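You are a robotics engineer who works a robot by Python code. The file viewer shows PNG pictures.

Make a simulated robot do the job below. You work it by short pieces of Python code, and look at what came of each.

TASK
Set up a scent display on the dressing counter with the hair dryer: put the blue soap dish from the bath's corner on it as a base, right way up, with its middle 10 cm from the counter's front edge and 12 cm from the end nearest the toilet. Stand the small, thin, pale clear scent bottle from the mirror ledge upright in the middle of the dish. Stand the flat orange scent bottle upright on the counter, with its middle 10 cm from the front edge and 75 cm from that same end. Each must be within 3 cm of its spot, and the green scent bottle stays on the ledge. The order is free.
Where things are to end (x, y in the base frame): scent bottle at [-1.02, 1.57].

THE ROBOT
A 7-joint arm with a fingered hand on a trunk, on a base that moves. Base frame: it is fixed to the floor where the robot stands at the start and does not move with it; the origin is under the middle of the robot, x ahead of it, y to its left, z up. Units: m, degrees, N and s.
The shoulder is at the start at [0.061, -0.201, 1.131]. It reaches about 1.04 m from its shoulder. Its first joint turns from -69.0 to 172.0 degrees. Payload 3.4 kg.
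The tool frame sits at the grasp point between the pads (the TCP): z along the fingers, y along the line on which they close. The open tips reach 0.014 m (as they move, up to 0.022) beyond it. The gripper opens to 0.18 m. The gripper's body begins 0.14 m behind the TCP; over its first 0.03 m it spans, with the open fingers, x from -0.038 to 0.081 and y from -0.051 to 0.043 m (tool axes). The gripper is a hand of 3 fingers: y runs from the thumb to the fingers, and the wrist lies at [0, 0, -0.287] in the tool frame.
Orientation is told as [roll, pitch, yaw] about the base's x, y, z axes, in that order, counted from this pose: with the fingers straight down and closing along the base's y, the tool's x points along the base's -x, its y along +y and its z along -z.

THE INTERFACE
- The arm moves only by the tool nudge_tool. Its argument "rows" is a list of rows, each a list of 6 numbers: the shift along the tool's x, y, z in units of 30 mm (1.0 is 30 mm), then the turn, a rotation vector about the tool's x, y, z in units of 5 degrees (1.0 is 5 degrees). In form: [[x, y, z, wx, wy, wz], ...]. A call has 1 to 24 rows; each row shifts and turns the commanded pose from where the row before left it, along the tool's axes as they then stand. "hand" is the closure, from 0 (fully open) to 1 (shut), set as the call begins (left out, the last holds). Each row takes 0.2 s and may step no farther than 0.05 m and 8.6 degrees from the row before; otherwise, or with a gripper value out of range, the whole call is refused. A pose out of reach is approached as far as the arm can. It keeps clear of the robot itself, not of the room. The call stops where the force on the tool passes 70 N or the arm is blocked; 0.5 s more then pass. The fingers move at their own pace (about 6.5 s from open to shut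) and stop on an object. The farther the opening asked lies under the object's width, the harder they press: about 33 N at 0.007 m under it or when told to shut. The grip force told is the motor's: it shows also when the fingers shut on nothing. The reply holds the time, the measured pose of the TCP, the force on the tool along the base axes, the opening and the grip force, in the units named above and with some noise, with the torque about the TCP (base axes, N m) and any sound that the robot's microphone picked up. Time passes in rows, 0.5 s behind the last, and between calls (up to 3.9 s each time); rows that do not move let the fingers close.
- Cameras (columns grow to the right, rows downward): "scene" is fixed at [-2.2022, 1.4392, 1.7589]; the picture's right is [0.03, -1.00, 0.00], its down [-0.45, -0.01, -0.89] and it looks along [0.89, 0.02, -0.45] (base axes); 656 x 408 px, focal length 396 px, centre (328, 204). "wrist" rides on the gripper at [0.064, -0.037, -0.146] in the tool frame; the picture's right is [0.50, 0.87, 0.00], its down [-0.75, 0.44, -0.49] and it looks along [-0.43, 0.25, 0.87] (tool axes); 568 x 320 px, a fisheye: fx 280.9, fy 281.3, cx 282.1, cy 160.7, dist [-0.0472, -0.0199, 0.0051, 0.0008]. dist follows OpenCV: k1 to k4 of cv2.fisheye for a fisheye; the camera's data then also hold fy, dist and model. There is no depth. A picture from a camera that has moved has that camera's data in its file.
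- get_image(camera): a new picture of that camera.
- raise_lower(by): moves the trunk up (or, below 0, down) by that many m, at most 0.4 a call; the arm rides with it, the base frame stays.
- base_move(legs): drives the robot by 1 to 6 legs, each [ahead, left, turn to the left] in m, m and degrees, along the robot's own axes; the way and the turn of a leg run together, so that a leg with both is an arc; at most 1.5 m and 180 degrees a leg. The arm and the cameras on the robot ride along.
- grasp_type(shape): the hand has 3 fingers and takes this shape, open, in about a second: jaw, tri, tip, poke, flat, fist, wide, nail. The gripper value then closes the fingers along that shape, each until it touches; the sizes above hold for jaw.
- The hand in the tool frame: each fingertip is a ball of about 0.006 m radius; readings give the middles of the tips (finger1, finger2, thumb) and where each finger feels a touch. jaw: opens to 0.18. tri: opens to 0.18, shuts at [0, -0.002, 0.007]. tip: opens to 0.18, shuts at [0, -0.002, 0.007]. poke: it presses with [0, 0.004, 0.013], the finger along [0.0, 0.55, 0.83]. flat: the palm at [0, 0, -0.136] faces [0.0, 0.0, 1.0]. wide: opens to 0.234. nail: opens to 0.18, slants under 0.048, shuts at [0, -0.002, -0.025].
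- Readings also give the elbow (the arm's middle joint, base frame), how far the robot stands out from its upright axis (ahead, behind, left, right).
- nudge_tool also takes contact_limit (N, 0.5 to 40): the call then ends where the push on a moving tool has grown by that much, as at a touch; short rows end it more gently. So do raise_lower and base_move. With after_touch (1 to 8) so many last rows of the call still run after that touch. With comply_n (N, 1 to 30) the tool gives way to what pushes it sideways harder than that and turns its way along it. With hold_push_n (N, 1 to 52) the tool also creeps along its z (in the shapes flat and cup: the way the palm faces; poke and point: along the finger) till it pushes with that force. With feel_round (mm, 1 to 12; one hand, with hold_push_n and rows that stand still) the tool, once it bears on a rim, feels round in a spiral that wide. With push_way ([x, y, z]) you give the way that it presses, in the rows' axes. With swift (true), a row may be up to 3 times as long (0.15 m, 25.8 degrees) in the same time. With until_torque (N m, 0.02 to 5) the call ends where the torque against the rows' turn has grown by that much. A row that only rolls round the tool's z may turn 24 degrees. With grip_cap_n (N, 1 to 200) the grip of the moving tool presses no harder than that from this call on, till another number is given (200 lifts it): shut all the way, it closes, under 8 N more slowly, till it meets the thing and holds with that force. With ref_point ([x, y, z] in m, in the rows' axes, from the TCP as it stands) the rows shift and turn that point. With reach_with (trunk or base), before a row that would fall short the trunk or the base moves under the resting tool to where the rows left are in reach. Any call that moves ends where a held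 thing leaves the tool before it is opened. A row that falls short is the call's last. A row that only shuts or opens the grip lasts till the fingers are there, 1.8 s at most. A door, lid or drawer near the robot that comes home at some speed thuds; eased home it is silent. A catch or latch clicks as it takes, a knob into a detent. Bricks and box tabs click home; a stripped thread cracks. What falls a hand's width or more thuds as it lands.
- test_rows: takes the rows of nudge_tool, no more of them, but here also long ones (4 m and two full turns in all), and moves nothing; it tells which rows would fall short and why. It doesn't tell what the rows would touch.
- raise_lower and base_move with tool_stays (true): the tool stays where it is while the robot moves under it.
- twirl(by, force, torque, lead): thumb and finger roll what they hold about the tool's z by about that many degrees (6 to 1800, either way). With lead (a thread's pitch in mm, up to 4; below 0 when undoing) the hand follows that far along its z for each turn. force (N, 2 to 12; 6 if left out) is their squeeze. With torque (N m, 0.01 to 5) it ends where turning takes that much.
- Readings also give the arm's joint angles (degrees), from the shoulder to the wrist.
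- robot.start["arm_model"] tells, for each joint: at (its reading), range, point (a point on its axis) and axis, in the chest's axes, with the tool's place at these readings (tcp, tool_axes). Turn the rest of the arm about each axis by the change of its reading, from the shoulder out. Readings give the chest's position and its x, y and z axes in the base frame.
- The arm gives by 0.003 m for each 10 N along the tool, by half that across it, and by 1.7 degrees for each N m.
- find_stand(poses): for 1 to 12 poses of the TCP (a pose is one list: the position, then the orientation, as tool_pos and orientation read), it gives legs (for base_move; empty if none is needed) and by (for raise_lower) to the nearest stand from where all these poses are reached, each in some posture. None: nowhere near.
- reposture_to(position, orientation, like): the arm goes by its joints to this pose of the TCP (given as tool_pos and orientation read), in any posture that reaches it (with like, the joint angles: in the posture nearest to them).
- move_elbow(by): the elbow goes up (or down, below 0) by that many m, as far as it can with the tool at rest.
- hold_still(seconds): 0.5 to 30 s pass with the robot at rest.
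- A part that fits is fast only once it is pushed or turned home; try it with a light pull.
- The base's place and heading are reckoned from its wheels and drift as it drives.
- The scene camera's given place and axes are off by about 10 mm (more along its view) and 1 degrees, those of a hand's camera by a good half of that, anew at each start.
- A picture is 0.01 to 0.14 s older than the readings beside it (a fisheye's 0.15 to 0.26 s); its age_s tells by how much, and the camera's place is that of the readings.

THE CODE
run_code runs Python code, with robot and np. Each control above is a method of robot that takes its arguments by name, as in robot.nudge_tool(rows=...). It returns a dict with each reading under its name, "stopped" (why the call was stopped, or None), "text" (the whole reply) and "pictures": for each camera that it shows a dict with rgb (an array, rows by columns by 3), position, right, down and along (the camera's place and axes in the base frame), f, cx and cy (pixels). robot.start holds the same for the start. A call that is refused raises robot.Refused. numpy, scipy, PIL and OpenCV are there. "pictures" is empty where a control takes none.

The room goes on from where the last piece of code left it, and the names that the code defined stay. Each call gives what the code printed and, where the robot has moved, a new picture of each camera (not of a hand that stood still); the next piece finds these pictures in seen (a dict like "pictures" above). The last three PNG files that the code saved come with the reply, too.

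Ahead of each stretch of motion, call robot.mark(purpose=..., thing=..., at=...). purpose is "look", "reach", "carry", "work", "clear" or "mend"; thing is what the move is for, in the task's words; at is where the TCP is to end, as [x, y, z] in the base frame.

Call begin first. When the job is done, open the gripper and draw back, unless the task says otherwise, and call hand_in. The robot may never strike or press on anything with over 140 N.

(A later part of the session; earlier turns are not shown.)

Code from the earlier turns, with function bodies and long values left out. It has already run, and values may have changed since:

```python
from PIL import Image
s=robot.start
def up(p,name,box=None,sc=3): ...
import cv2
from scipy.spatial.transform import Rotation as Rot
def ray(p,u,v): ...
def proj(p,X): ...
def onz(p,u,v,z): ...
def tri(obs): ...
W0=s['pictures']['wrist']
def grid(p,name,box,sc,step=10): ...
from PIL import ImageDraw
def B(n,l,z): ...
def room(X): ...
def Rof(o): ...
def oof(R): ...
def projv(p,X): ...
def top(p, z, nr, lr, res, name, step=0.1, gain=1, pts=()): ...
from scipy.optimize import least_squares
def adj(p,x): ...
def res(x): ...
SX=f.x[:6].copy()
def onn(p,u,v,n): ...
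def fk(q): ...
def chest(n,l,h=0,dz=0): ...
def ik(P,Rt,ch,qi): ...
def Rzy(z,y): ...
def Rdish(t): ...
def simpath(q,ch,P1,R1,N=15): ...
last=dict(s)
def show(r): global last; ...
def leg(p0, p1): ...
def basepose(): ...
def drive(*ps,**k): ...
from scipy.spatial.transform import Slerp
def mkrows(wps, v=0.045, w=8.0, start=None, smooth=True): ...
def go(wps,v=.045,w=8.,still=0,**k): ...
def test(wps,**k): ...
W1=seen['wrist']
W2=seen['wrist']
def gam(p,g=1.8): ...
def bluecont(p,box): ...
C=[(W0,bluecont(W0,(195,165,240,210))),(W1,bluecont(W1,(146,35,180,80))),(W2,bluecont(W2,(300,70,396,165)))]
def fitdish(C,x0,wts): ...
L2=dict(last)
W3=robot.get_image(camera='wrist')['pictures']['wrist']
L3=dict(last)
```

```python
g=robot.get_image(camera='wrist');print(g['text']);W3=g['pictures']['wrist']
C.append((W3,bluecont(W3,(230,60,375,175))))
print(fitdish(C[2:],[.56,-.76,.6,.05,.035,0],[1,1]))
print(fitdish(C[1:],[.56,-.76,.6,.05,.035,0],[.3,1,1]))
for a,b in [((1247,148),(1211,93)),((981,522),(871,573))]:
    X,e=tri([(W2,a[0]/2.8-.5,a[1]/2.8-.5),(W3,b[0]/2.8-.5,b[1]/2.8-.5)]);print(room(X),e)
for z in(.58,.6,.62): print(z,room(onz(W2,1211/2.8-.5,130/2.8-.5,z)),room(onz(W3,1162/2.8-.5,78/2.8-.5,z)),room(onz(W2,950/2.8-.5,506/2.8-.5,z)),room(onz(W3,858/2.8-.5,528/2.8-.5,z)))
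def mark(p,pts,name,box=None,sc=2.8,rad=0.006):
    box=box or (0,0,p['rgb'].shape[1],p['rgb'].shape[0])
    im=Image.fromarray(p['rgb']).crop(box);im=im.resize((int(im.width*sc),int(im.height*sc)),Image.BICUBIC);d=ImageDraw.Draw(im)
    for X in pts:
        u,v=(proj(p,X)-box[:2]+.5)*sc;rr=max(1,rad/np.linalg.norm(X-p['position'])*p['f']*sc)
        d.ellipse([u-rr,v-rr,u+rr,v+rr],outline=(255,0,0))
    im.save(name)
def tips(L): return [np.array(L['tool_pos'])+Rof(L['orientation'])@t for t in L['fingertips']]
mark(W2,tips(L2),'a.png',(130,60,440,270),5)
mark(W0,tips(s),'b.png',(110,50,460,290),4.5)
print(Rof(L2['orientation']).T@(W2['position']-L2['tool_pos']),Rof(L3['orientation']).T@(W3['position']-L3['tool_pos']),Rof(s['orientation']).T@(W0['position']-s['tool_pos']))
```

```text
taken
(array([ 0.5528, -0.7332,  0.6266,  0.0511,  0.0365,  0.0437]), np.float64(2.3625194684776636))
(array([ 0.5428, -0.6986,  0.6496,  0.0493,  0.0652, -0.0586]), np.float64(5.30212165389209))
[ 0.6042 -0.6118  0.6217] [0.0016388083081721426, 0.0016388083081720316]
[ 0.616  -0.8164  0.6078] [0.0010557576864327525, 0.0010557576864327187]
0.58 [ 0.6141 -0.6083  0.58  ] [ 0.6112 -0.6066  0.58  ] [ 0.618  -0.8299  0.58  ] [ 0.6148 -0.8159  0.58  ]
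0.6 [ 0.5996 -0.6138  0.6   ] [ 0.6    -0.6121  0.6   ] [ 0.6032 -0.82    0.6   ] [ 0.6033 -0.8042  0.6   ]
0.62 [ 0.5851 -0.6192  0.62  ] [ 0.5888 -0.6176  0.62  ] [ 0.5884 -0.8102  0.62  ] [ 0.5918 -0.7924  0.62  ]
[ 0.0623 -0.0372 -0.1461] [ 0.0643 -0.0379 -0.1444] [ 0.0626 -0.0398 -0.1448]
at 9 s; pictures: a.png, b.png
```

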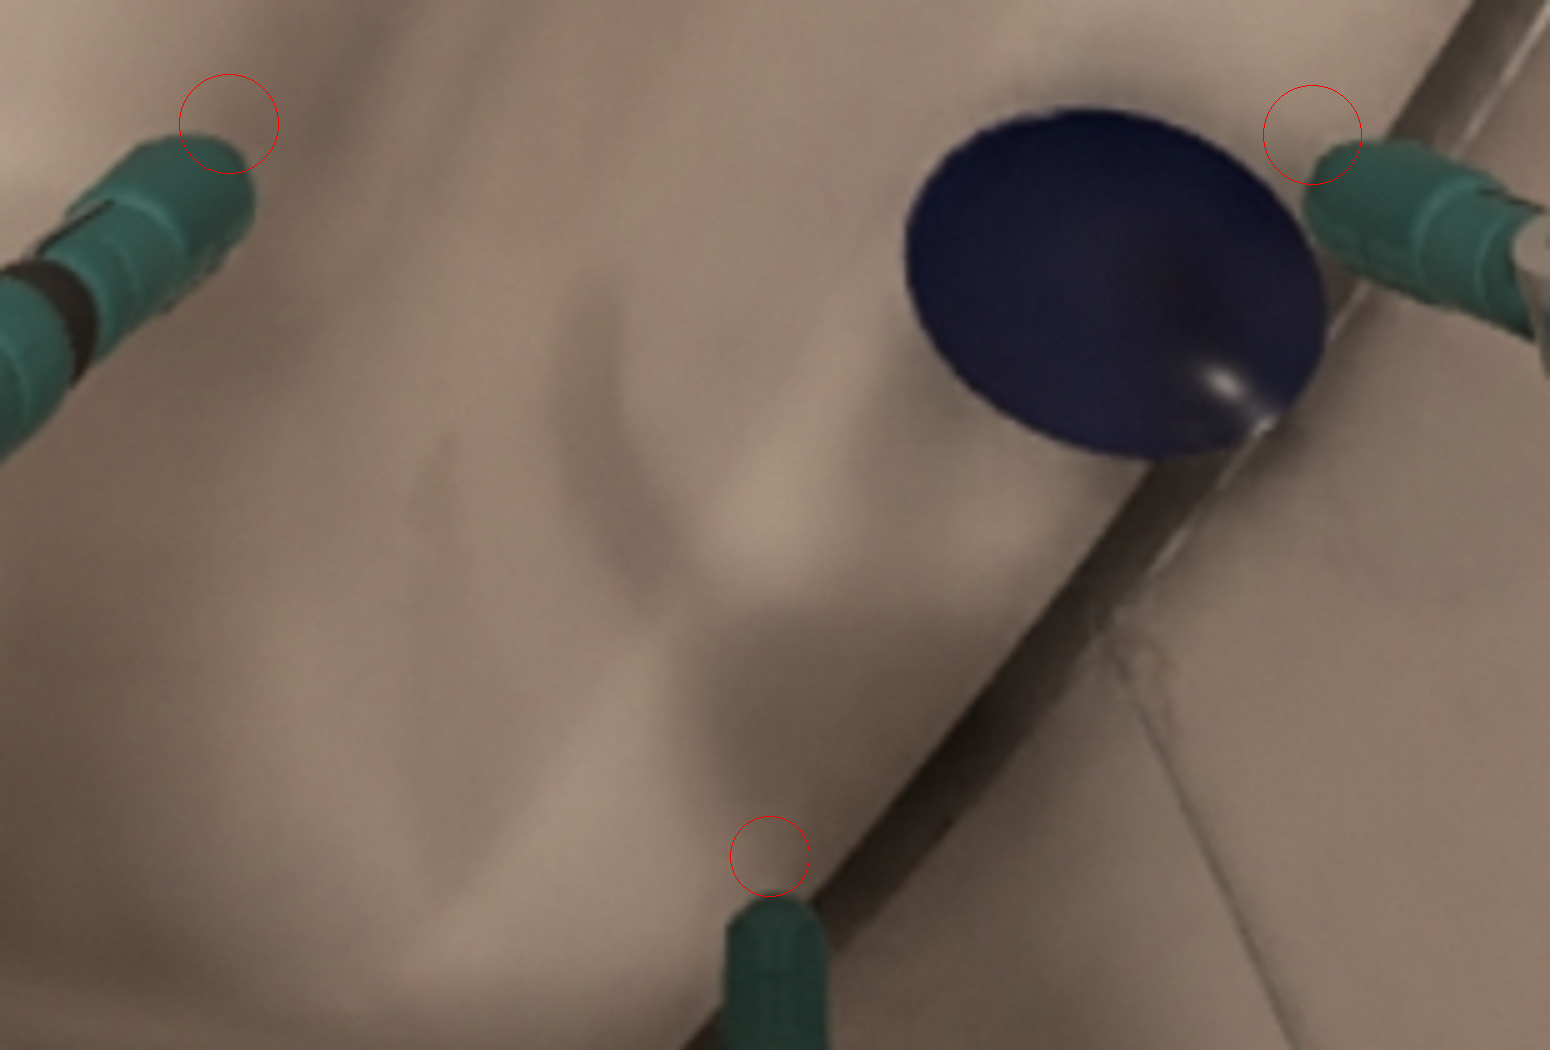

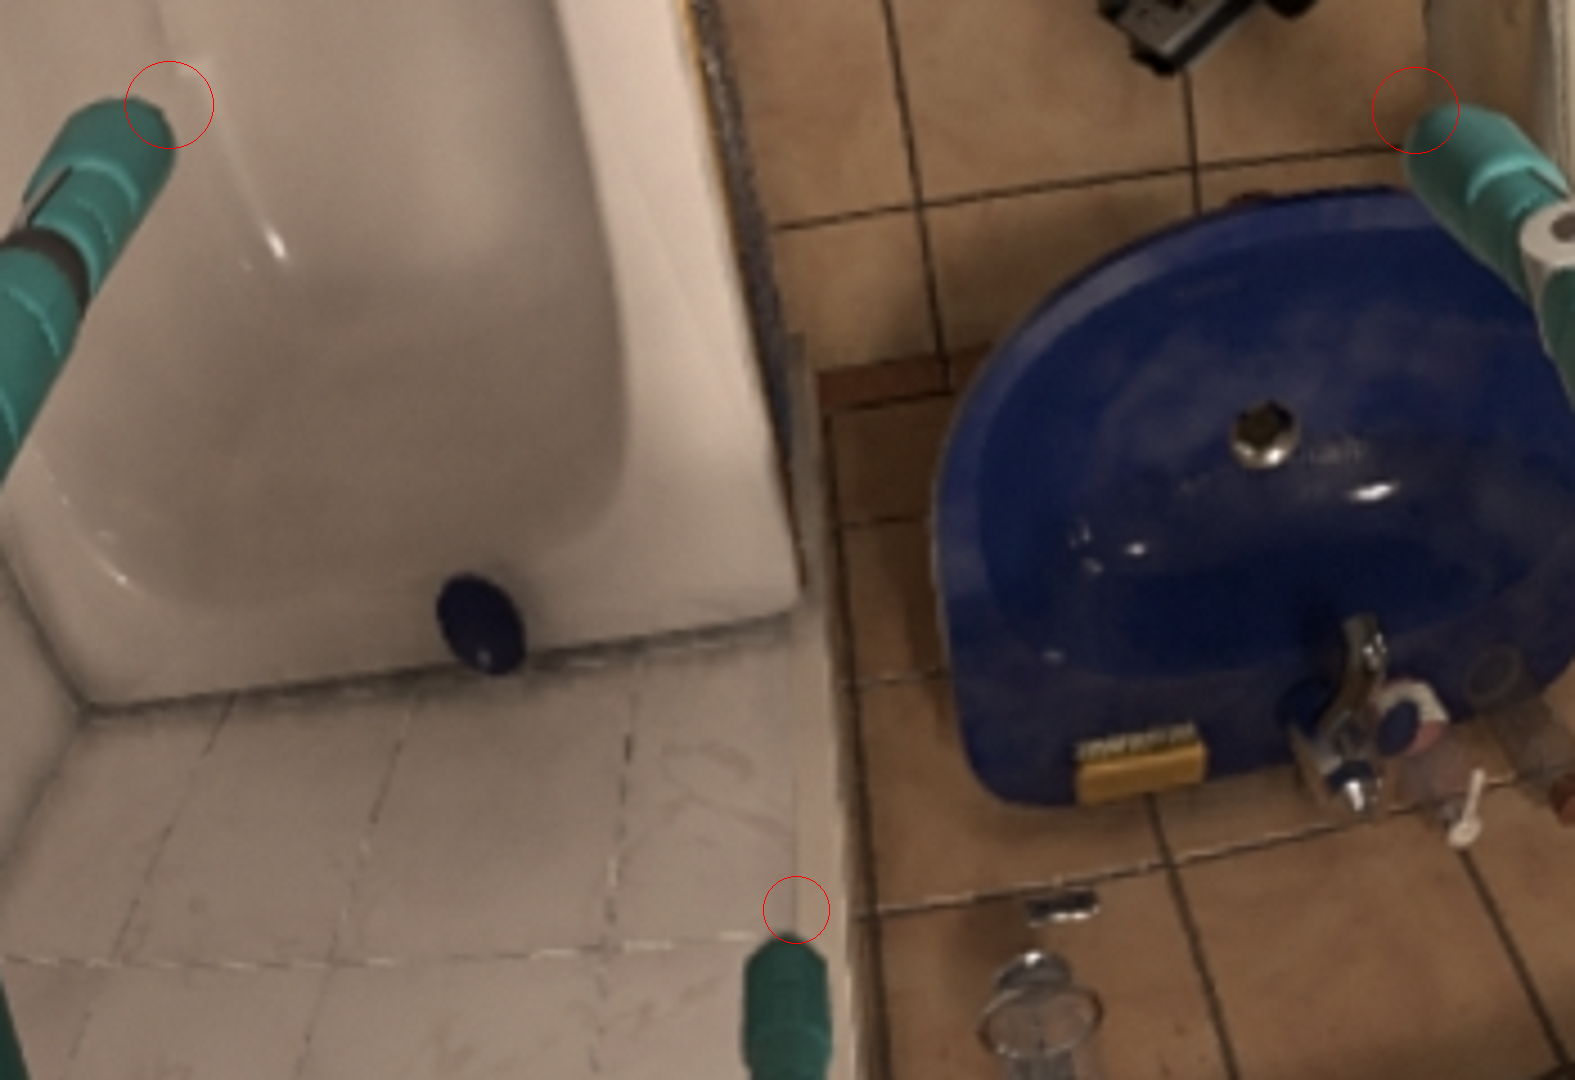

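```python
CAMP=np.array([.0635,-.0375,-.1455])
CR=np.mean([Rof(L['orientation']).T@np.stack([p['right'],p['down'],p['along']],1) for p,L in((W0,s),(W2,L2))],0);CR=Rot.from_matrix(CR).as_matrix();print(CR)
def toolcam(x):
    q=dict(W0);M=CR@Rot.from_rotvec(x[:3]).as_matrix();q['right'],q['down'],q['along']=M.T;q['position']=CAMP+CR@x[3:6];return q
def cal(p,x=None):
    x=WX if x is None else x
    q=dict(p);M=np.stack([p['right'],p['down'],p['along']],1);q['position']=p['position']+M@x[3:6]
    q['right'],q['down'],q['along']=(M@Rot.from_rotvec(x[:3]).as_matrix()).T;return q
TO=[(L2['fingertips'][i],np.array(a)/5-.5+[130,60]) for i,a in((2,(200,190)),(0,(1362,195)),(1,(773,935)))]+[(s['fingertips'][i],np.array(a)/4.5-.5+[110,50]) for i,a in((2,(126,148)),(0,(1457,153)),(1,(786,968)))]
tilesW1=[((891,281),0,1),((891,420),-1,1),((756,422),-1,2),((620,424),-1,3),((484,426),-1,4),((349,428),-1,5),((349,567),-2,5),((215,430),-1,6),((1163,137),1,-1)]
tilesW1=[(proj(W1,B(.8-y*.0025,2.6-x*.0025,0)),i,j) for (x,y),i,j in tilesW1]
def res(x):
    c=toolcam(x);r=[]
    for t,uv in TO: r+=list((proj(c,np.array(t))-uv)/1.2)
    r+=list(x[:3]/.007)+list(x[3:6]/[.005,.005,.009])
    return r
f=least_squares(res,np.zeros(6));WX=f.x;print(np.degrees(WX[:3]),WX[3:],CR@WX[3:],f.fun.round(1))
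Cc=[(cal(p),c) for p,c in C]
print(fitdish(Cc[2:],[.56,-.74,.62,.05,.035,0],[1,1]))
print(fitdish(Cc,[.56,-.74,.62,.05,.035,0],[.3,.3,1,1]))
for i in range(4):
    for z in(.6,.61,.62,.63):
        X=np.array([room(onz(Cc[i][0],u,v,z)) for u,v in Cc[i][1]])[:,:2]
        e=cv2.fitEllipse((X*1000).astype('f4'));print(i,z,np.round(e[0],1),np.round(e[1],1),round(e[2]))
mark(W3,[onz(W3,u,v,.6) for u,v in C[3][1]],'a.png',(230,60,380,180),7,.0005)
mark(W2,[onz(W2,u,v,.6) for u,v in C[2][1]],'b.png',(290,60,420,180),7,.0005)
```

```text
[[ 0.501  -0.7532 -0.4264]
 [ 0.8655  0.4363  0.2462]
 [ 0.0006 -0.4923  0.8704]]
[-0.116  -0.0821 -0.1078] [-0.0012 -0.0091  0.0101] [ 0.0019 -0.0025  0.0132] [ 0.  -0.5 -0.1  1.   0.9  0.6 -0.4 -0.8 -1.3 -0.4  0.7  0.2 -0.3 -0.2 -0.3 -0.2 -1.8  1.1]
(array([ 0.5512, -0.7316,  0.6142,  0.0509,  0.0364,  0.0424]), np.float64(2.35162571760929))
(array([ 0.5507, -0.7323,  0.615 ,  0.0507,  0.0371,  0.0685]), np.float64(3.0738123536362973))
0 0.6 [ 542.1 -755.7] [64.6 95.1] 92
0 0.61 [ 535.6 -751.5] [63.8 94. ] 92
0 0.62 [ 529.2 -747.3] [63.1 92.9] 92
0 0.63 [ 522.7 -743.1] [62.3 91.7] 92
1 0.6 [ 558.1 -743.9] [ 69.2 102.8] 92
1 0.61 [ 554.6 -740.4] [ 68.3 101.5] 92
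1 0.62 [ 551.2 -736.9] [ 67.5 100.3] 92
1 0.63 [ 547.7 -733.5] [66.7 99.1] 92
2 0.6 [ 561.2 -734.6] [ 80.  107.5] 98
2 0.61 [ 555.1 -732.7] [ 76.9 103.3] 98
2 0.62 [ 548.9 -730.8] [73.8 99.1] 98
2 0.63 [ 542.8 -728.9] [70.6 94.9] 98
3 0.6 [ 556.4 -735. ] [ 76.4 109.3] 91
3 0.61 [ 552.4 -732. ] [ 72.7 104.1] 91
3 0.62 [ 548.5 -729. ] [69.1 98.9] 91
3 0.63 [ 544.6 -726. ] [65.4 93.7] 91
at 9 s; pictures: a.png, b.png
```

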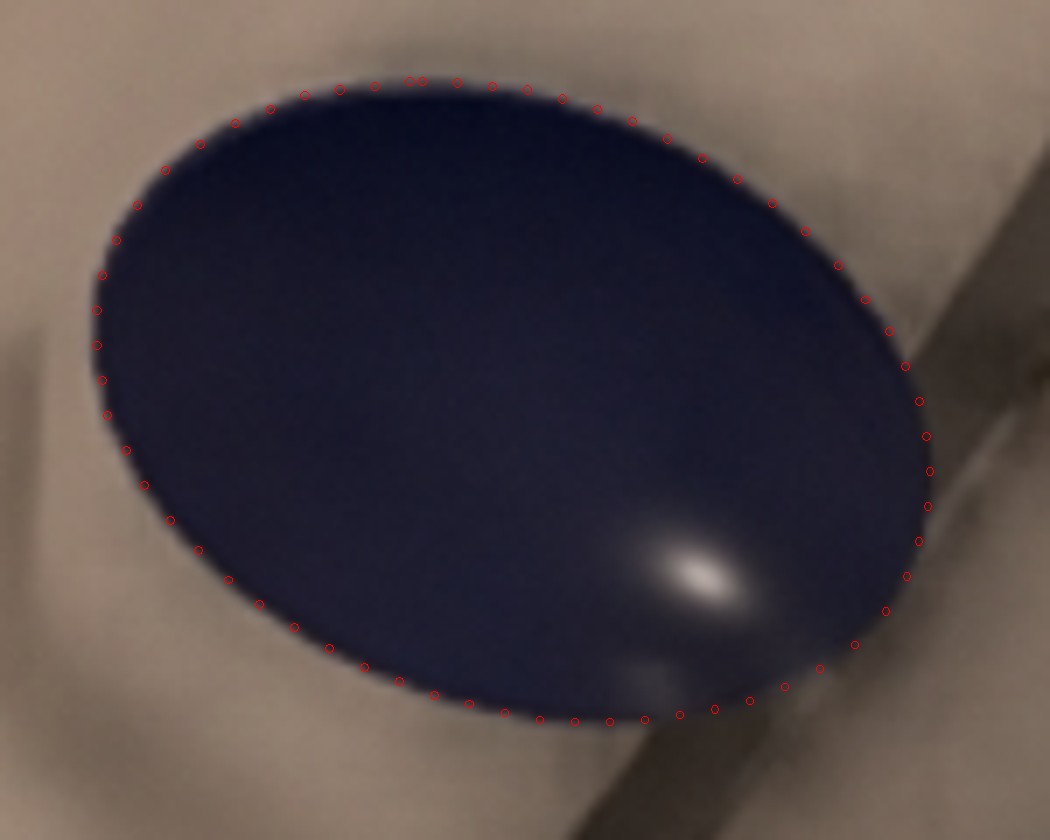

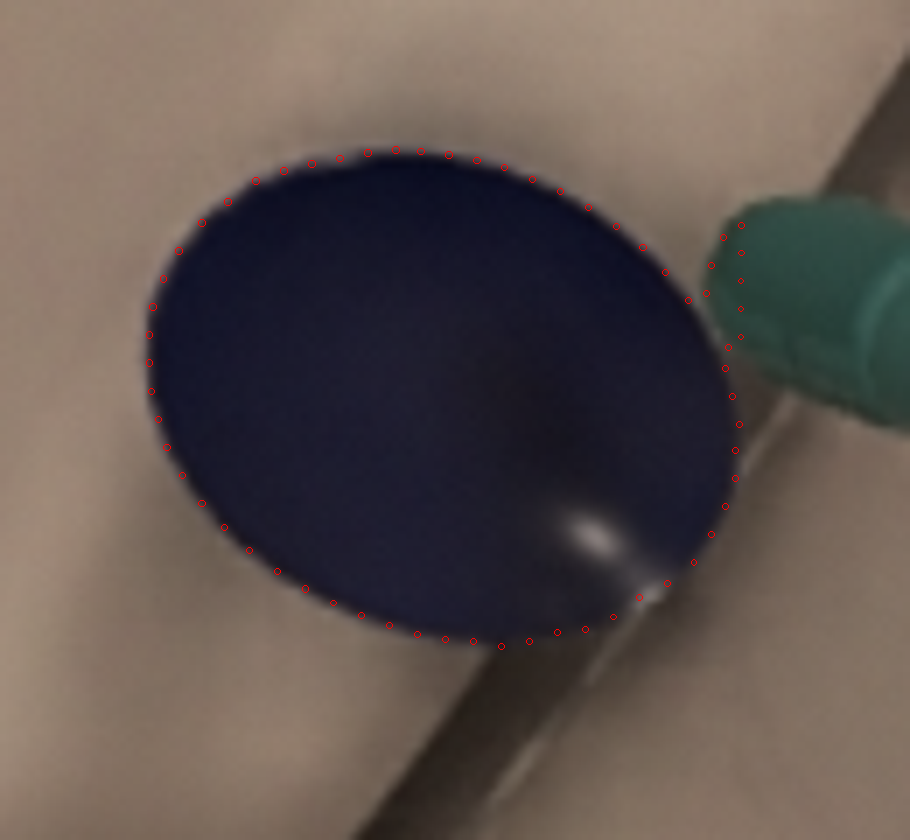

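```python
def sync():
    # the tool's pose at rest, from the hand camera's reported place
    ps=[robot.get_image(camera='wrist')['pictures']['wrist'] for i in range(3)]
    p=ps[-1];M=np.stack([p['right'],p['down'],p['along']],1)@CR.T
    return ps,room(p['position']-M@CAMP)
print([room(p['position']) for p in sync()[0]],room(W3['position']))
CMD=((.53,-.738,.68),Rdish(6))
wp=[((.541,-.731,.648),Rdish(2.5)),((.542,-.731,.613),Rdish(2.5))]
rows=mkrows(wp,v=.015,start=CMD)
print(robot.test_rows(rows=rows)['text'])
```

```text
[array([ 0.4751, -0.6735,  0.8231]), array([ 0.4751, -0.6735,  0.8231]), array([ 0.4751, -0.6735,  0.8231])] [ 0.4751 -0.6735  0.8231]
every row is in reach
fingertips at the last pose, as now bent (base frame): [[0.874, -0.13, 0.611], [0.957, -0.227, 0.611], [0.832, -0.251, 0.605]]
at 9 s; pictures: scene, wrist
```

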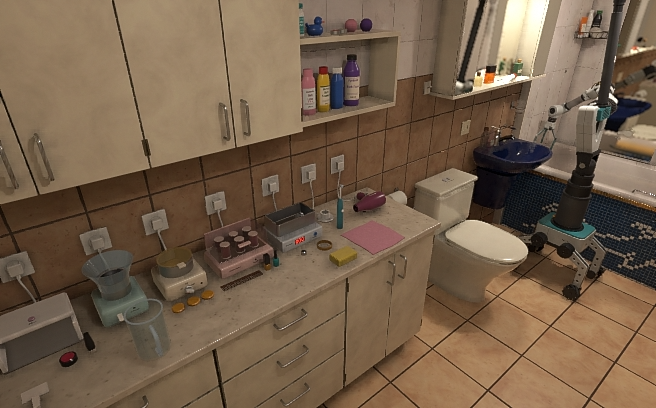

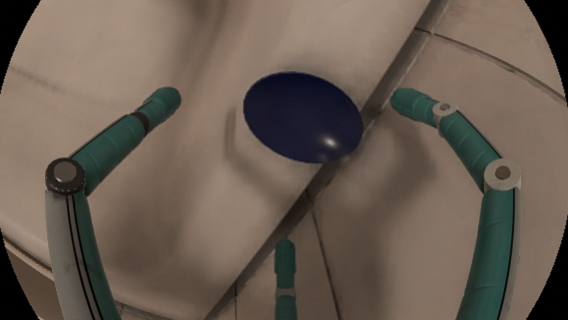

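```python
robot.mark(purpose='reach',thing='blue soap dish',at=list(B(.542,-.731,.614)))
r=go([((.541,-.731,.648),Rdish(2.5)),((.542,-.731,.614),Rdish(2.5))],v=.015,hand=.35,contact_limit=4)
W4=robot.get_image(camera='wrist')['pictures']['wrist'];L4=dict(last)
mark(cal(gam(W4,1.4)),tips(L4),'a.png',(110,30,460,290),4.5)
```

```text
6 rows
stop: None | t 12.9 tcp(room) [ 0.5419 -0.7317  0.6117] z [ 0.047  0.004 -0.999] y [0.999 0.002 0.047]
  F [-0.8, 0.1, -0.3] M [0.02, 0.01, 0.01] w 0.1168 gf 0.1 q [-63.8, 124.7, 3.9, 67.9, -30.0, 34.7, 152.4]
  base [-0.0008 -0.153 ] 0.6 elbow [ 0.2896 -0.6666  1.1684] chest [ 0.0466 -0.1601  1.1323] out [0.583, 0.285, 0.265, 0.7]
  tips [[0.0556, 0.0321, 0.0073], [-0.0559, 0.0324, 0.0074], [0.0005, -0.0646, 0.0071]] {"joints allow a turn about the tool's z of": [60.0, -320.0]}
at 13 s; pictures: scene, wrist, a.png
```

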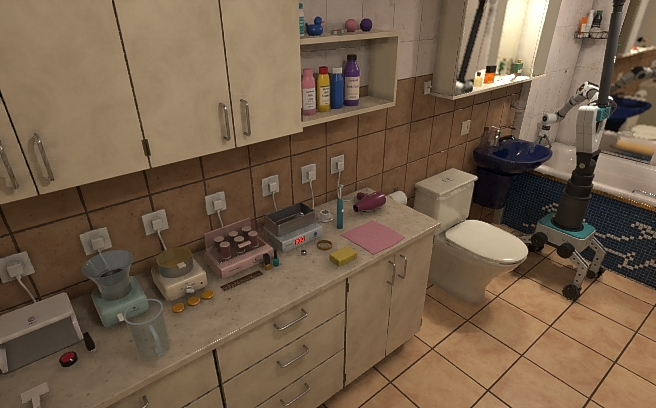

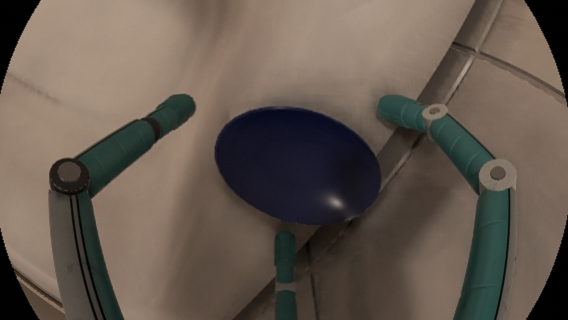

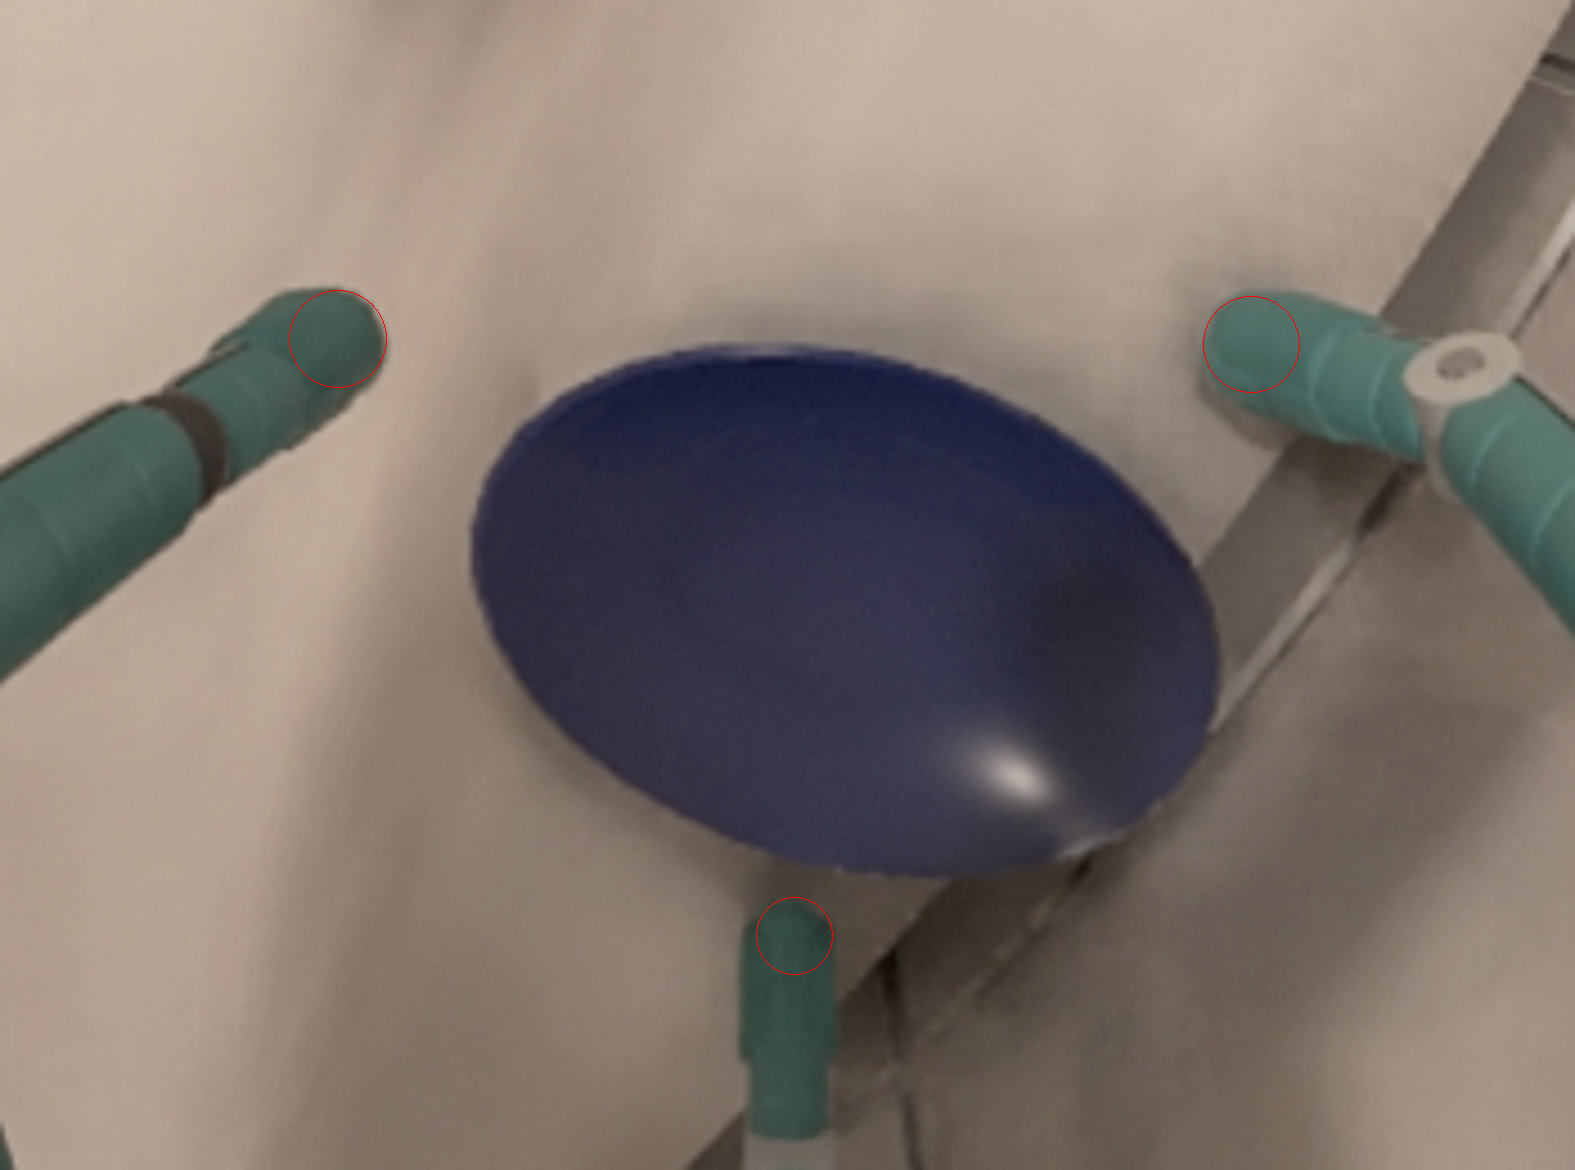

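```python
def bluecont(p,box):
    a=p['rgb'].astype('f4');sc=4
    m=cv2.resize(cv2.GaussianBlur(a,(0,0),.5)[box[1]:box[3],box[0]:box[2]],None,fx=sc,fy=sc,interpolation=cv2.INTER_CUBIC)
    k=(((m[...,2]+4)/(m[...,0]+4)>0.98)&(m[...,2]>m[...,1])).astype('u1')
    c=max(cv2.findContours(k,cv2.RETR_EXTERNAL,cv2.CHAIN_APPROX_NONE)[0],key=cv2.contourArea)[:,0]
    c=c[::max(1,len(c)//60)]
    return (c+.5)/sc-.5+box[:2]
Cc=[(cal(W2),bluecont(W2,(300,70,396,165))),(cal(W3),bluecont(W3,(230,60,375,175))),(cal(W4),bluecont(W4,(200,95,390,235)))]
x,e=fitdish(Cc,[.55,-.73,.62,.05,.035,0],[1,1,1]);print(x,e)
print(fitdish([Cc[0],Cc[2]],[.55,-.73,.62,.05,.035,0],[1,1]))
print([room(t) for t in tips(L4)])
```

```text
[ 0.553  -0.733   0.6113  0.0513  0.0361  0.0259] 1.0754507124692279
(array([ 0.5542, -0.734 ,  0.6098,  0.0517,  0.0363,  0.0258]), np.float64(0.7096357527349728))
[array([ 0.5742, -0.676 ,  0.6061]), array([ 0.5747, -0.7875,  0.6056]), array([ 0.4777, -0.7313,  0.6016])]
at 13 s; pictures: none, as the robot has not moved
```

```python
r=go([((.543,-.733,.610),None)],still=8,hand=.7,grip_cap_n=8)
print(r['text'])
W5=robot.get_image(camera='wrist')['pictures']['wrist'];L5=dict(last)
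mark(cal(gam(W5,1.4)),tips(L5),'a.png',(110,30,460,290),4.5)
```

```text
9 rows
stop: None | t 15.2 tcp(room) [ 0.5435 -0.734   0.6115] z [ 0.049  0.002 -0.999] y [ 0.999 -0.002  0.049]
  F [0.6, 1.1, 0.0] M [0.01, 0.01, 0.0] w 0.0496 gf 1.0 q [-63.9, 126.1, 1.6, 68.0, -25.9, 33.8, 150.0]
  base [-0.0008 -0.153 ] 0.6 elbow [ 0.2952 -0.6612  1.1716] chest [ 0.0466 -0.1602  1.1325] out [0.577, 0.285, 0.265, 0.701]
  tips [[0.026, 0.0156, 0.0071], [-0.0249, 0.0155, 0.0069], [0.0, -0.0305, 0.0068]] {'mean force': [0.22, 0.14, -0.22], "joints allow a turn about the tool's z of": [60.0, -320.0]}
time_s: 15.2
tool_pos: [0.8903, -0.2036, 0.6115]
orientation: [2.8, 0.1, -49.5]
ft_force: [0.6, 1.1, 0.0]
mean force: [0.22, 0.14, -0.22]
moment: [0.01, 0.01, 0.0]
gripper_width: 0.0496
grasp_force: 1.0
shape: jaw
fingertips: [[0.026, 0.0156, 0.0071], [-0.0249, 0.0155, 0.0069], [0.0, -0.0305, 0.0068]]
joint angles: [-63.9, 126.1, 1.6, 68.0, -25.9, 33.8, 150.0]
elbow: [0.6544, -0.3099, 1.1716]
joints allow a turn about the tool's z of: [60.0, -320.0]
trunk travel left (down, up): [-0.239, 0.303]
robot x, y, heading: [0.099, -0.1167, 41.2]
stands out: [0.577, 0.285, 0.265, 0.701]
chest position: [0.1396, -0.0913, 1.1325]
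chest axes: [[0.7433, 0.654, -0.1405], [-0.6599, 0.7513, 0.0063], [0.1097, 0.088, 0.9901]]
at 15 s; pictures: scene, wrist, a.png
```

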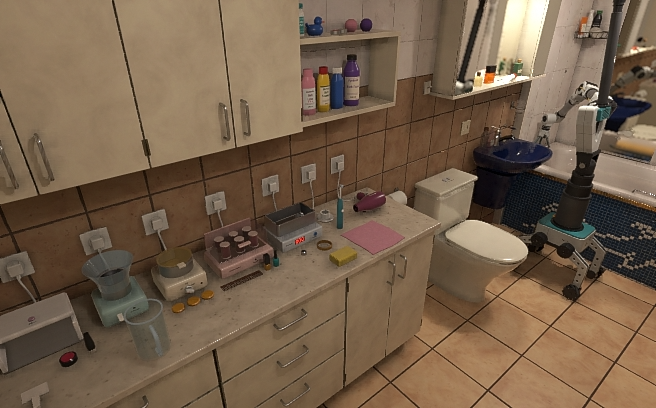

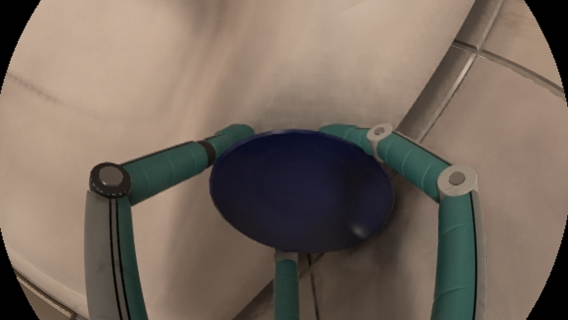

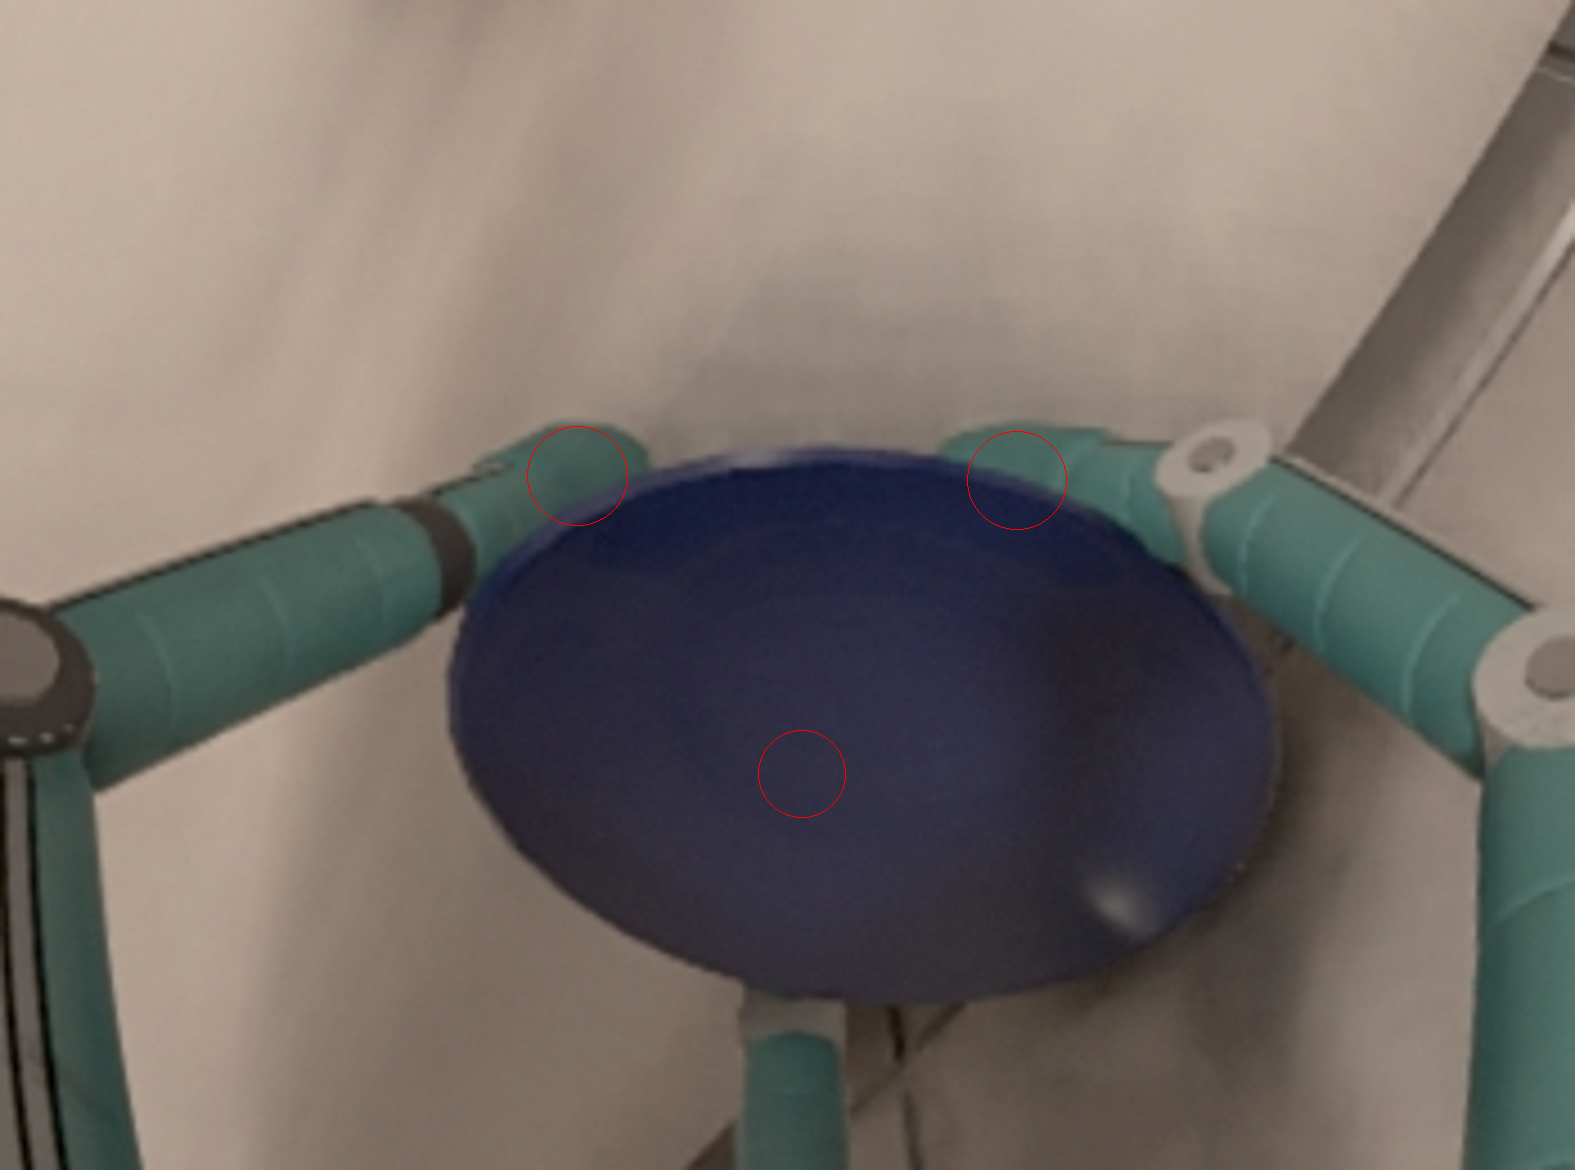

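```python
def rimfit(p,box,x0,a=.0515,b=.0362):
    c=bluecont(p,box);T=toolcam(WX);D=np.array([ray(T,u,v)[1] for u,v in c]);o=T['position']
    def r(x):
        Q=Rot.from_rotvec(x[3:]).as_matrix();t=((x[:3]-o)@Q[:,2])/(D@Q[:,2]);X=(o+D*t[:,None]-x[:3])@Q
        return (np.hypot(X[:,0]/b,X[:,1]/a)-1)*np.hypot(X[:,0],X[:,1])*1000
    out=[]
    for rx in (-12,-8,-4,0,4,8,12):
        f=least_squares(lambda x:np.r_[r(x),(x[3]-np.radians(rx))*300],np.r_[x0,np.radians(rx),0,0],loss='soft_l1')
        print(f.x[:3],np.degrees(f.x[3:]).round(1),round(np.std(f.fun),3))
print('before');rimfit(W4,(200,95,390,235),[0,.01,0])
print('after');rimfit(W5,(195,115,405,262),[0,.01,-.015])
up(gam(W5,2),'a.png',(60,60,510,320),3.5)
```

```text
before
[-0.0051  0.0103  0.0092] [-12.   -5.4 -16.3] 0.524
[-0.0046  0.0113  0.0084] [ -8.   -5.1 -12.7] 0.544
[-0.0038  0.012   0.0067] [-4.  -3.9 -8.9] 0.57
[-0.0027  0.0123  0.0041] [-0.  -1.8 -4.5] 0.601
[-0.0013  0.0122  0.0003] [4.  1.2 0.8] 0.641
[ 0.0005  0.0116 -0.0047] [8.  5.  7.7] 0.689
[ 0.0026  0.0102 -0.0112] [12.   9.8 16.8] 0.744
after
[-0.008   0.0132 -0.0113] [-12.   -9.1 -26.1] 0.689
[-0.0074  0.0145 -0.0116] [ -8.   -9.5 -21.8] 0.701
[-0.0064  0.0153 -0.0128] [ -4.   -8.9 -17.5] 0.72
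[-0.0051  0.0158 -0.0151] [ -0.   -7.3 -12.6] 0.747
[-0.0034  0.0159 -0.0183] [ 4.  -4.8 -6.8] 0.788
[-0.0013  0.0153 -0.0228] [ 8.  -1.3  0.5] 0.853
[ 0.0012  0.0139 -0.0289] [12.   3.3 10.6] 0.962
at 15 s; pictures: a.png
```

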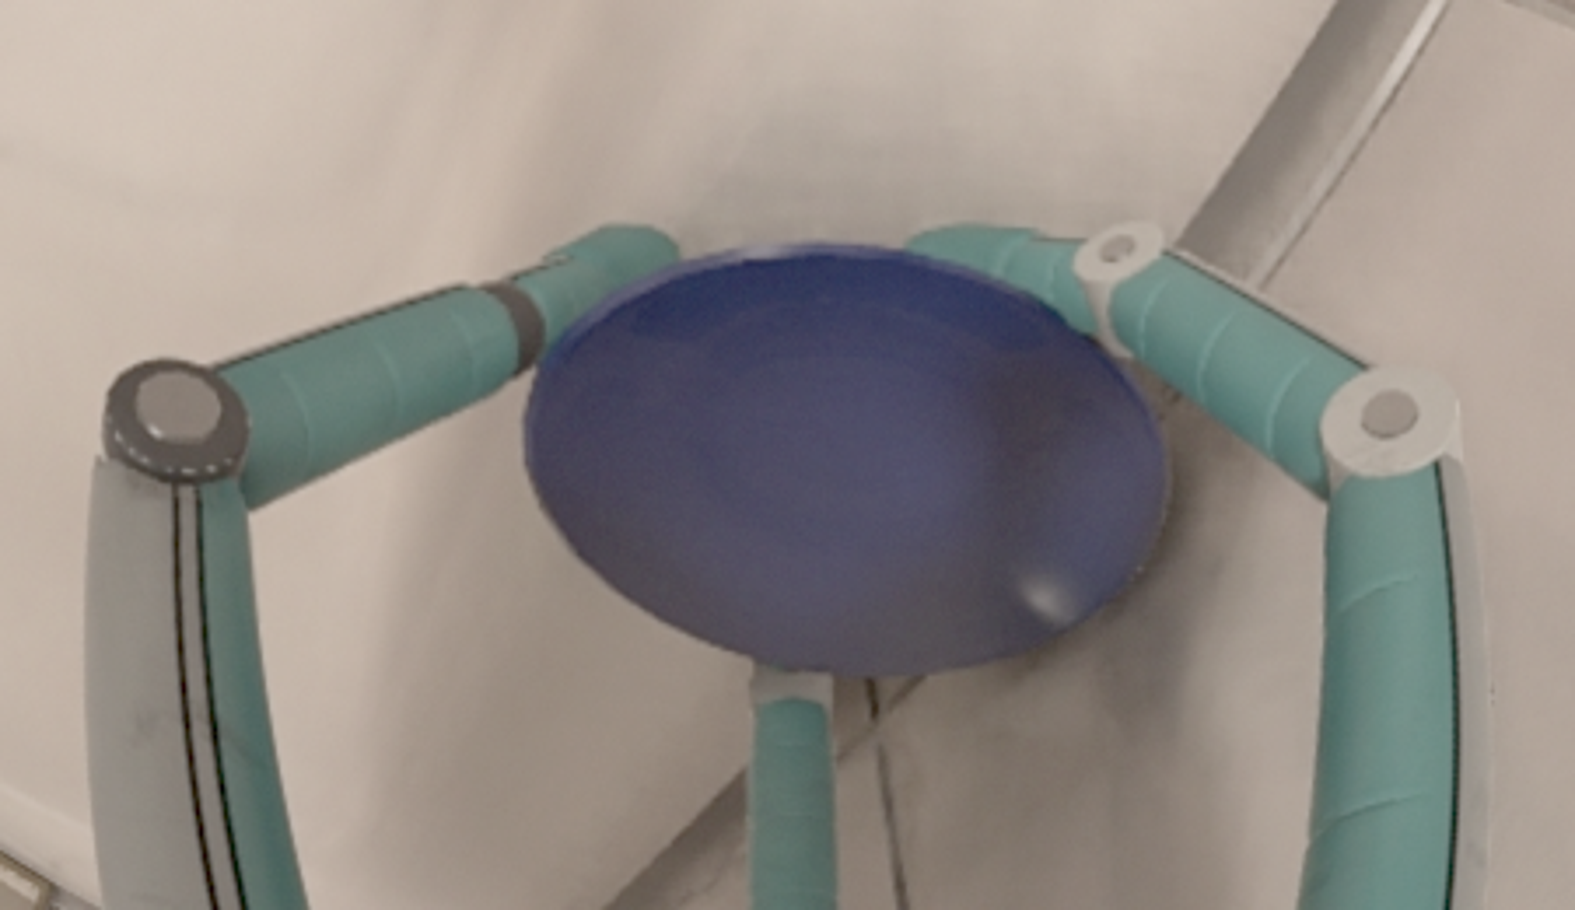

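```python
robot.mark(purpose='carry',thing='blue soap dish',at=list(B(.25,1.226,.84)))
r=go([((.525,-.733,.655),Rdish(11))],v=.008,w=2)
W6=robot.get_image(camera='wrist')['pictures']['wrist']
rimfit(W6,(195,115,405,262),[0,.01,-.015])
```

```text
7 rows
stop: None | t 17.8 tcp(room) [ 0.5269 -0.7316  0.6552] z [ 0.182 -0.003 -0.983] y [0.983 0.002 0.182]
  F [-0.6, 0.9, -0.3] M [0.0, 0.0, 0.0] w 0.0532 gf 0.2 q [-45.9, 120.2, -9.0, 81.5, -33.9, 24.4, 152.5]
  base [-0.0008 -0.1531] 0.6 elbow [ 0.2401 -0.6857  1.217 ] chest [ 0.0461 -0.1603  1.1325] out [0.551, 0.285, 0.265, 0.698]
  tips [[0.0279, 0.0157, 0.0078], [-0.028, 0.0162, 0.0072], [-0.0002, -0.0315, 0.0068]] {"joints allow a turn about the tool's z of": [100.0, -340.0]}
[-0.0056  0.0149 -0.0053] [-12.   -5.1 -18.3] 0.473
[-0.0048  0.0159 -0.0064] [ -8.   -4.6 -14.1] 0.475
[-0.0038  0.0164 -0.0083] [-4.  -3.2 -9.6] 0.477
[-0.0024  0.0166 -0.0113] [-0.  -0.8 -4.4] 0.479
[-0.0007  0.0162 -0.0154] [4.  2.4 2. ] 0.482
[ 0.0014  0.0151 -0.0208] [ 8.   6.5 10.2] 0.49
[ 0.0037  0.0129 -0.0277] [12.  11.8 21.3] 0.513
at 18 s; pictures: scene, wrist
```

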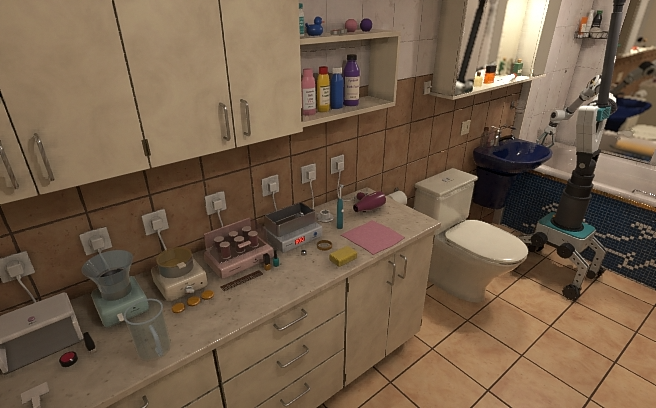

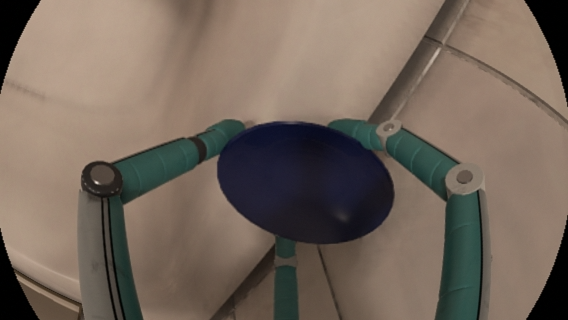

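```python
def Rz(a): return Rot.from_euler('z',a,degrees=True).as_matrix()
def erows(wps,N,start=None):
    # N rows with a smooth speed profile
    P=[np.array(last['tool_pos'])];Rs=[Rof(last['orientation'])]
    for p,R_ in wps: P.append(B(*p));Rs.append(Rs[-1] if R_ is None else R_)
    c=[0]
    for i in range(1,len(P)): c.append(c[-1]+max(np.linalg.norm(P[i]-P[i-1])/.05,np.degrees(Rot.from_matrix(Rs[i]@Rs[i-1].T).magnitude())/8.6,1e-3))
    k=np.arange(N)+.5;wt=np.minimum(1,np.minimum(k,N-k)/(N*.25));ts=np.clip(np.r_[0,np.cumsum(wt)]/wt.sum()*c[-1],0,c[-1])
    X=np.stack([np.interp(ts,c,np.array(P)[:,k]) for k in range(3)],1);Q=Slerp(c,Rot.from_matrix(Rs))(ts).as_matrix()
    return [list(map(float,np.r_[Q[i].T@(X[i+1]-X[i])/.03,np.degrees(Rot.from_matrix(Q[i].T@Q[i+1]).as_rotvec())/5])) for i in range(N)]
def ego(wps,N,still=0,**k): return show(robot.nudge_tool(rows=erows(wps,N)+[[0]*6]*still,**k))
wp=[((.40,-.55,.97),Rz(30)@Rdish(13))]
t=robot.test_rows(rows=erows(wp,20))['text'];print(t)
if t.startswith('every'):
    r=ego(wp,20)
    W7=robot.get_image(camera='wrist')['pictures']['wrist']
    rimfit(W7,(205,115,400,255),[0,.01,-.015])
```

```text
every row is in reach
fingertips at the last pose, as now bent (base frame): [[0.64, -0.134, 0.966], [0.693, -0.152, 0.967], [0.651, -0.187, 0.955]]
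stop: None | t 22.6 tcp(room) [ 0.3981 -0.5506  0.9715] z [ 0.199  0.115 -0.973] y [0.843 0.487 0.23 ]
  F [0.6, -0.4, -0.3] M [-0.04, -0.03, -0.02] w 0.0534 gf 0.9 q [24.2, 138.5, -34.1, 122.7, -43.8, 49.1, 146.2]
  base [-0.0008 -0.1531] 0.6 elbow [ 0.0141 -0.6215  1.4022] chest [ 0.0456 -0.159   1.1326] out [0.447, 0.285, 0.265, 0.569]
  tips [[0.0279, 0.0157, 0.0078], [-0.028, 0.0162, 0.0072], [-0.0002, -0.0315, 0.0068]] {"joints allow a turn about the tool's z of": [40.0, -340.0]}
[-0.0052  0.0149 -0.0057] [-12.   -6.5 -18.5] 0.404
[-0.0045  0.0158 -0.0067] [ -8.   -6.  -14.4] 0.404
[-0.0035  0.0164 -0.0087] [ -4.   -4.5 -10.1] 0.406
[-0.0021  0.0166 -0.0116] [-0.  -2.1 -5.1] 0.411
[-0.0005  0.0162 -0.0157] [4.  1.1 1.1] 0.42
[ 0.0016  0.0152 -0.0209] [8.  5.2 9.1] 0.439
[ 0.0039  0.0131 -0.0277] [12.  10.5 20.2] 0.479
at 23 s; pictures: scene, wrist
```

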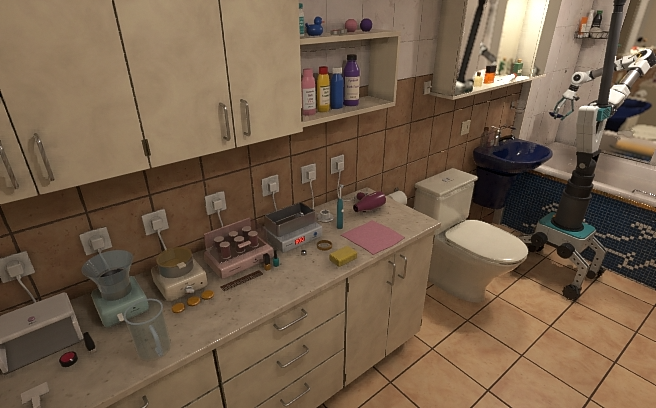

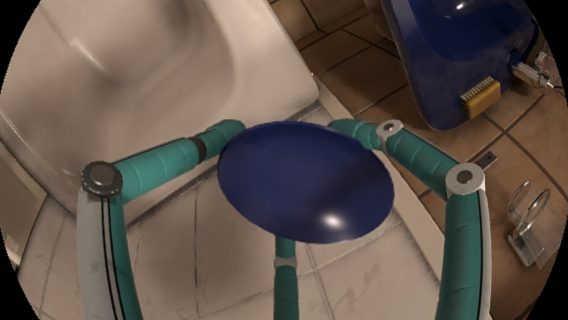

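```python
r=drive((-.35,.03,0),(-.35,1.52,0))
W8=robot.get_image(camera='wrist')['pictures']['wrist'];S8=robot.get_image(camera='scene')['pictures']['scene'];L8=dict(last)
rimfit(W8,(205,115,400,255),[0,.01,-.015])
up(W8,'a.png',sc=2.8)
mark(adj(S8,SX),tips(L8),'b.png',(330,80,560,280),6)
```

```text
legs [[-0.348, 0.185, -0.6], [0.0, 1.49, 0.0]]
stop: None | t 31.9 tcp(room) [0.0228 1.1421 0.9704] z [ 0.2    0.118 -0.973] y [0.834 0.501 0.232]
  F [-0.3, 0.0, -0.5] M [-0.03, -0.01, 0.01] w 0.0534 gf 0.4 q [24.2, 138.2, -34.3, 122.5, -43.9, 49.0, 146.0]
  base [-0.3829  1.5328] 1.6 elbow [-0.3562  1.063   1.4039] chest [-0.3362  1.5288  1.1324] out [0.447, 0.289, 0.261, 0.568]
  tips [[0.0279, 0.0157, 0.0078], [-0.028, 0.0162, 0.0072], [-0.0002, -0.0315, 0.0068]] {}
[-0.0058  0.0144 -0.0052] [-12.   -4.6 -20. ] 2.214
[-0.0051  0.0155 -0.006 ] [ -8.   -4.3 -15.8] 2.258
[-0.0041  0.0162 -0.0079] [ -4.   -3.2 -11.3] 2.318
[-0.0027  0.0164 -0.0107] [-0.  -1.1 -6.2] 2.401
[-0.001   0.0161 -0.0145] [ 4.   1.7 -0.1] 2.519
[ 0.001   0.0152 -0.0196] [8.  5.4 7.5] 2.69
[ 0.0034  0.0133 -0.0261] [11.9 10.2 17.7] 2.943
at 32 s; pictures: scene, wrist, a.png, b.png
```

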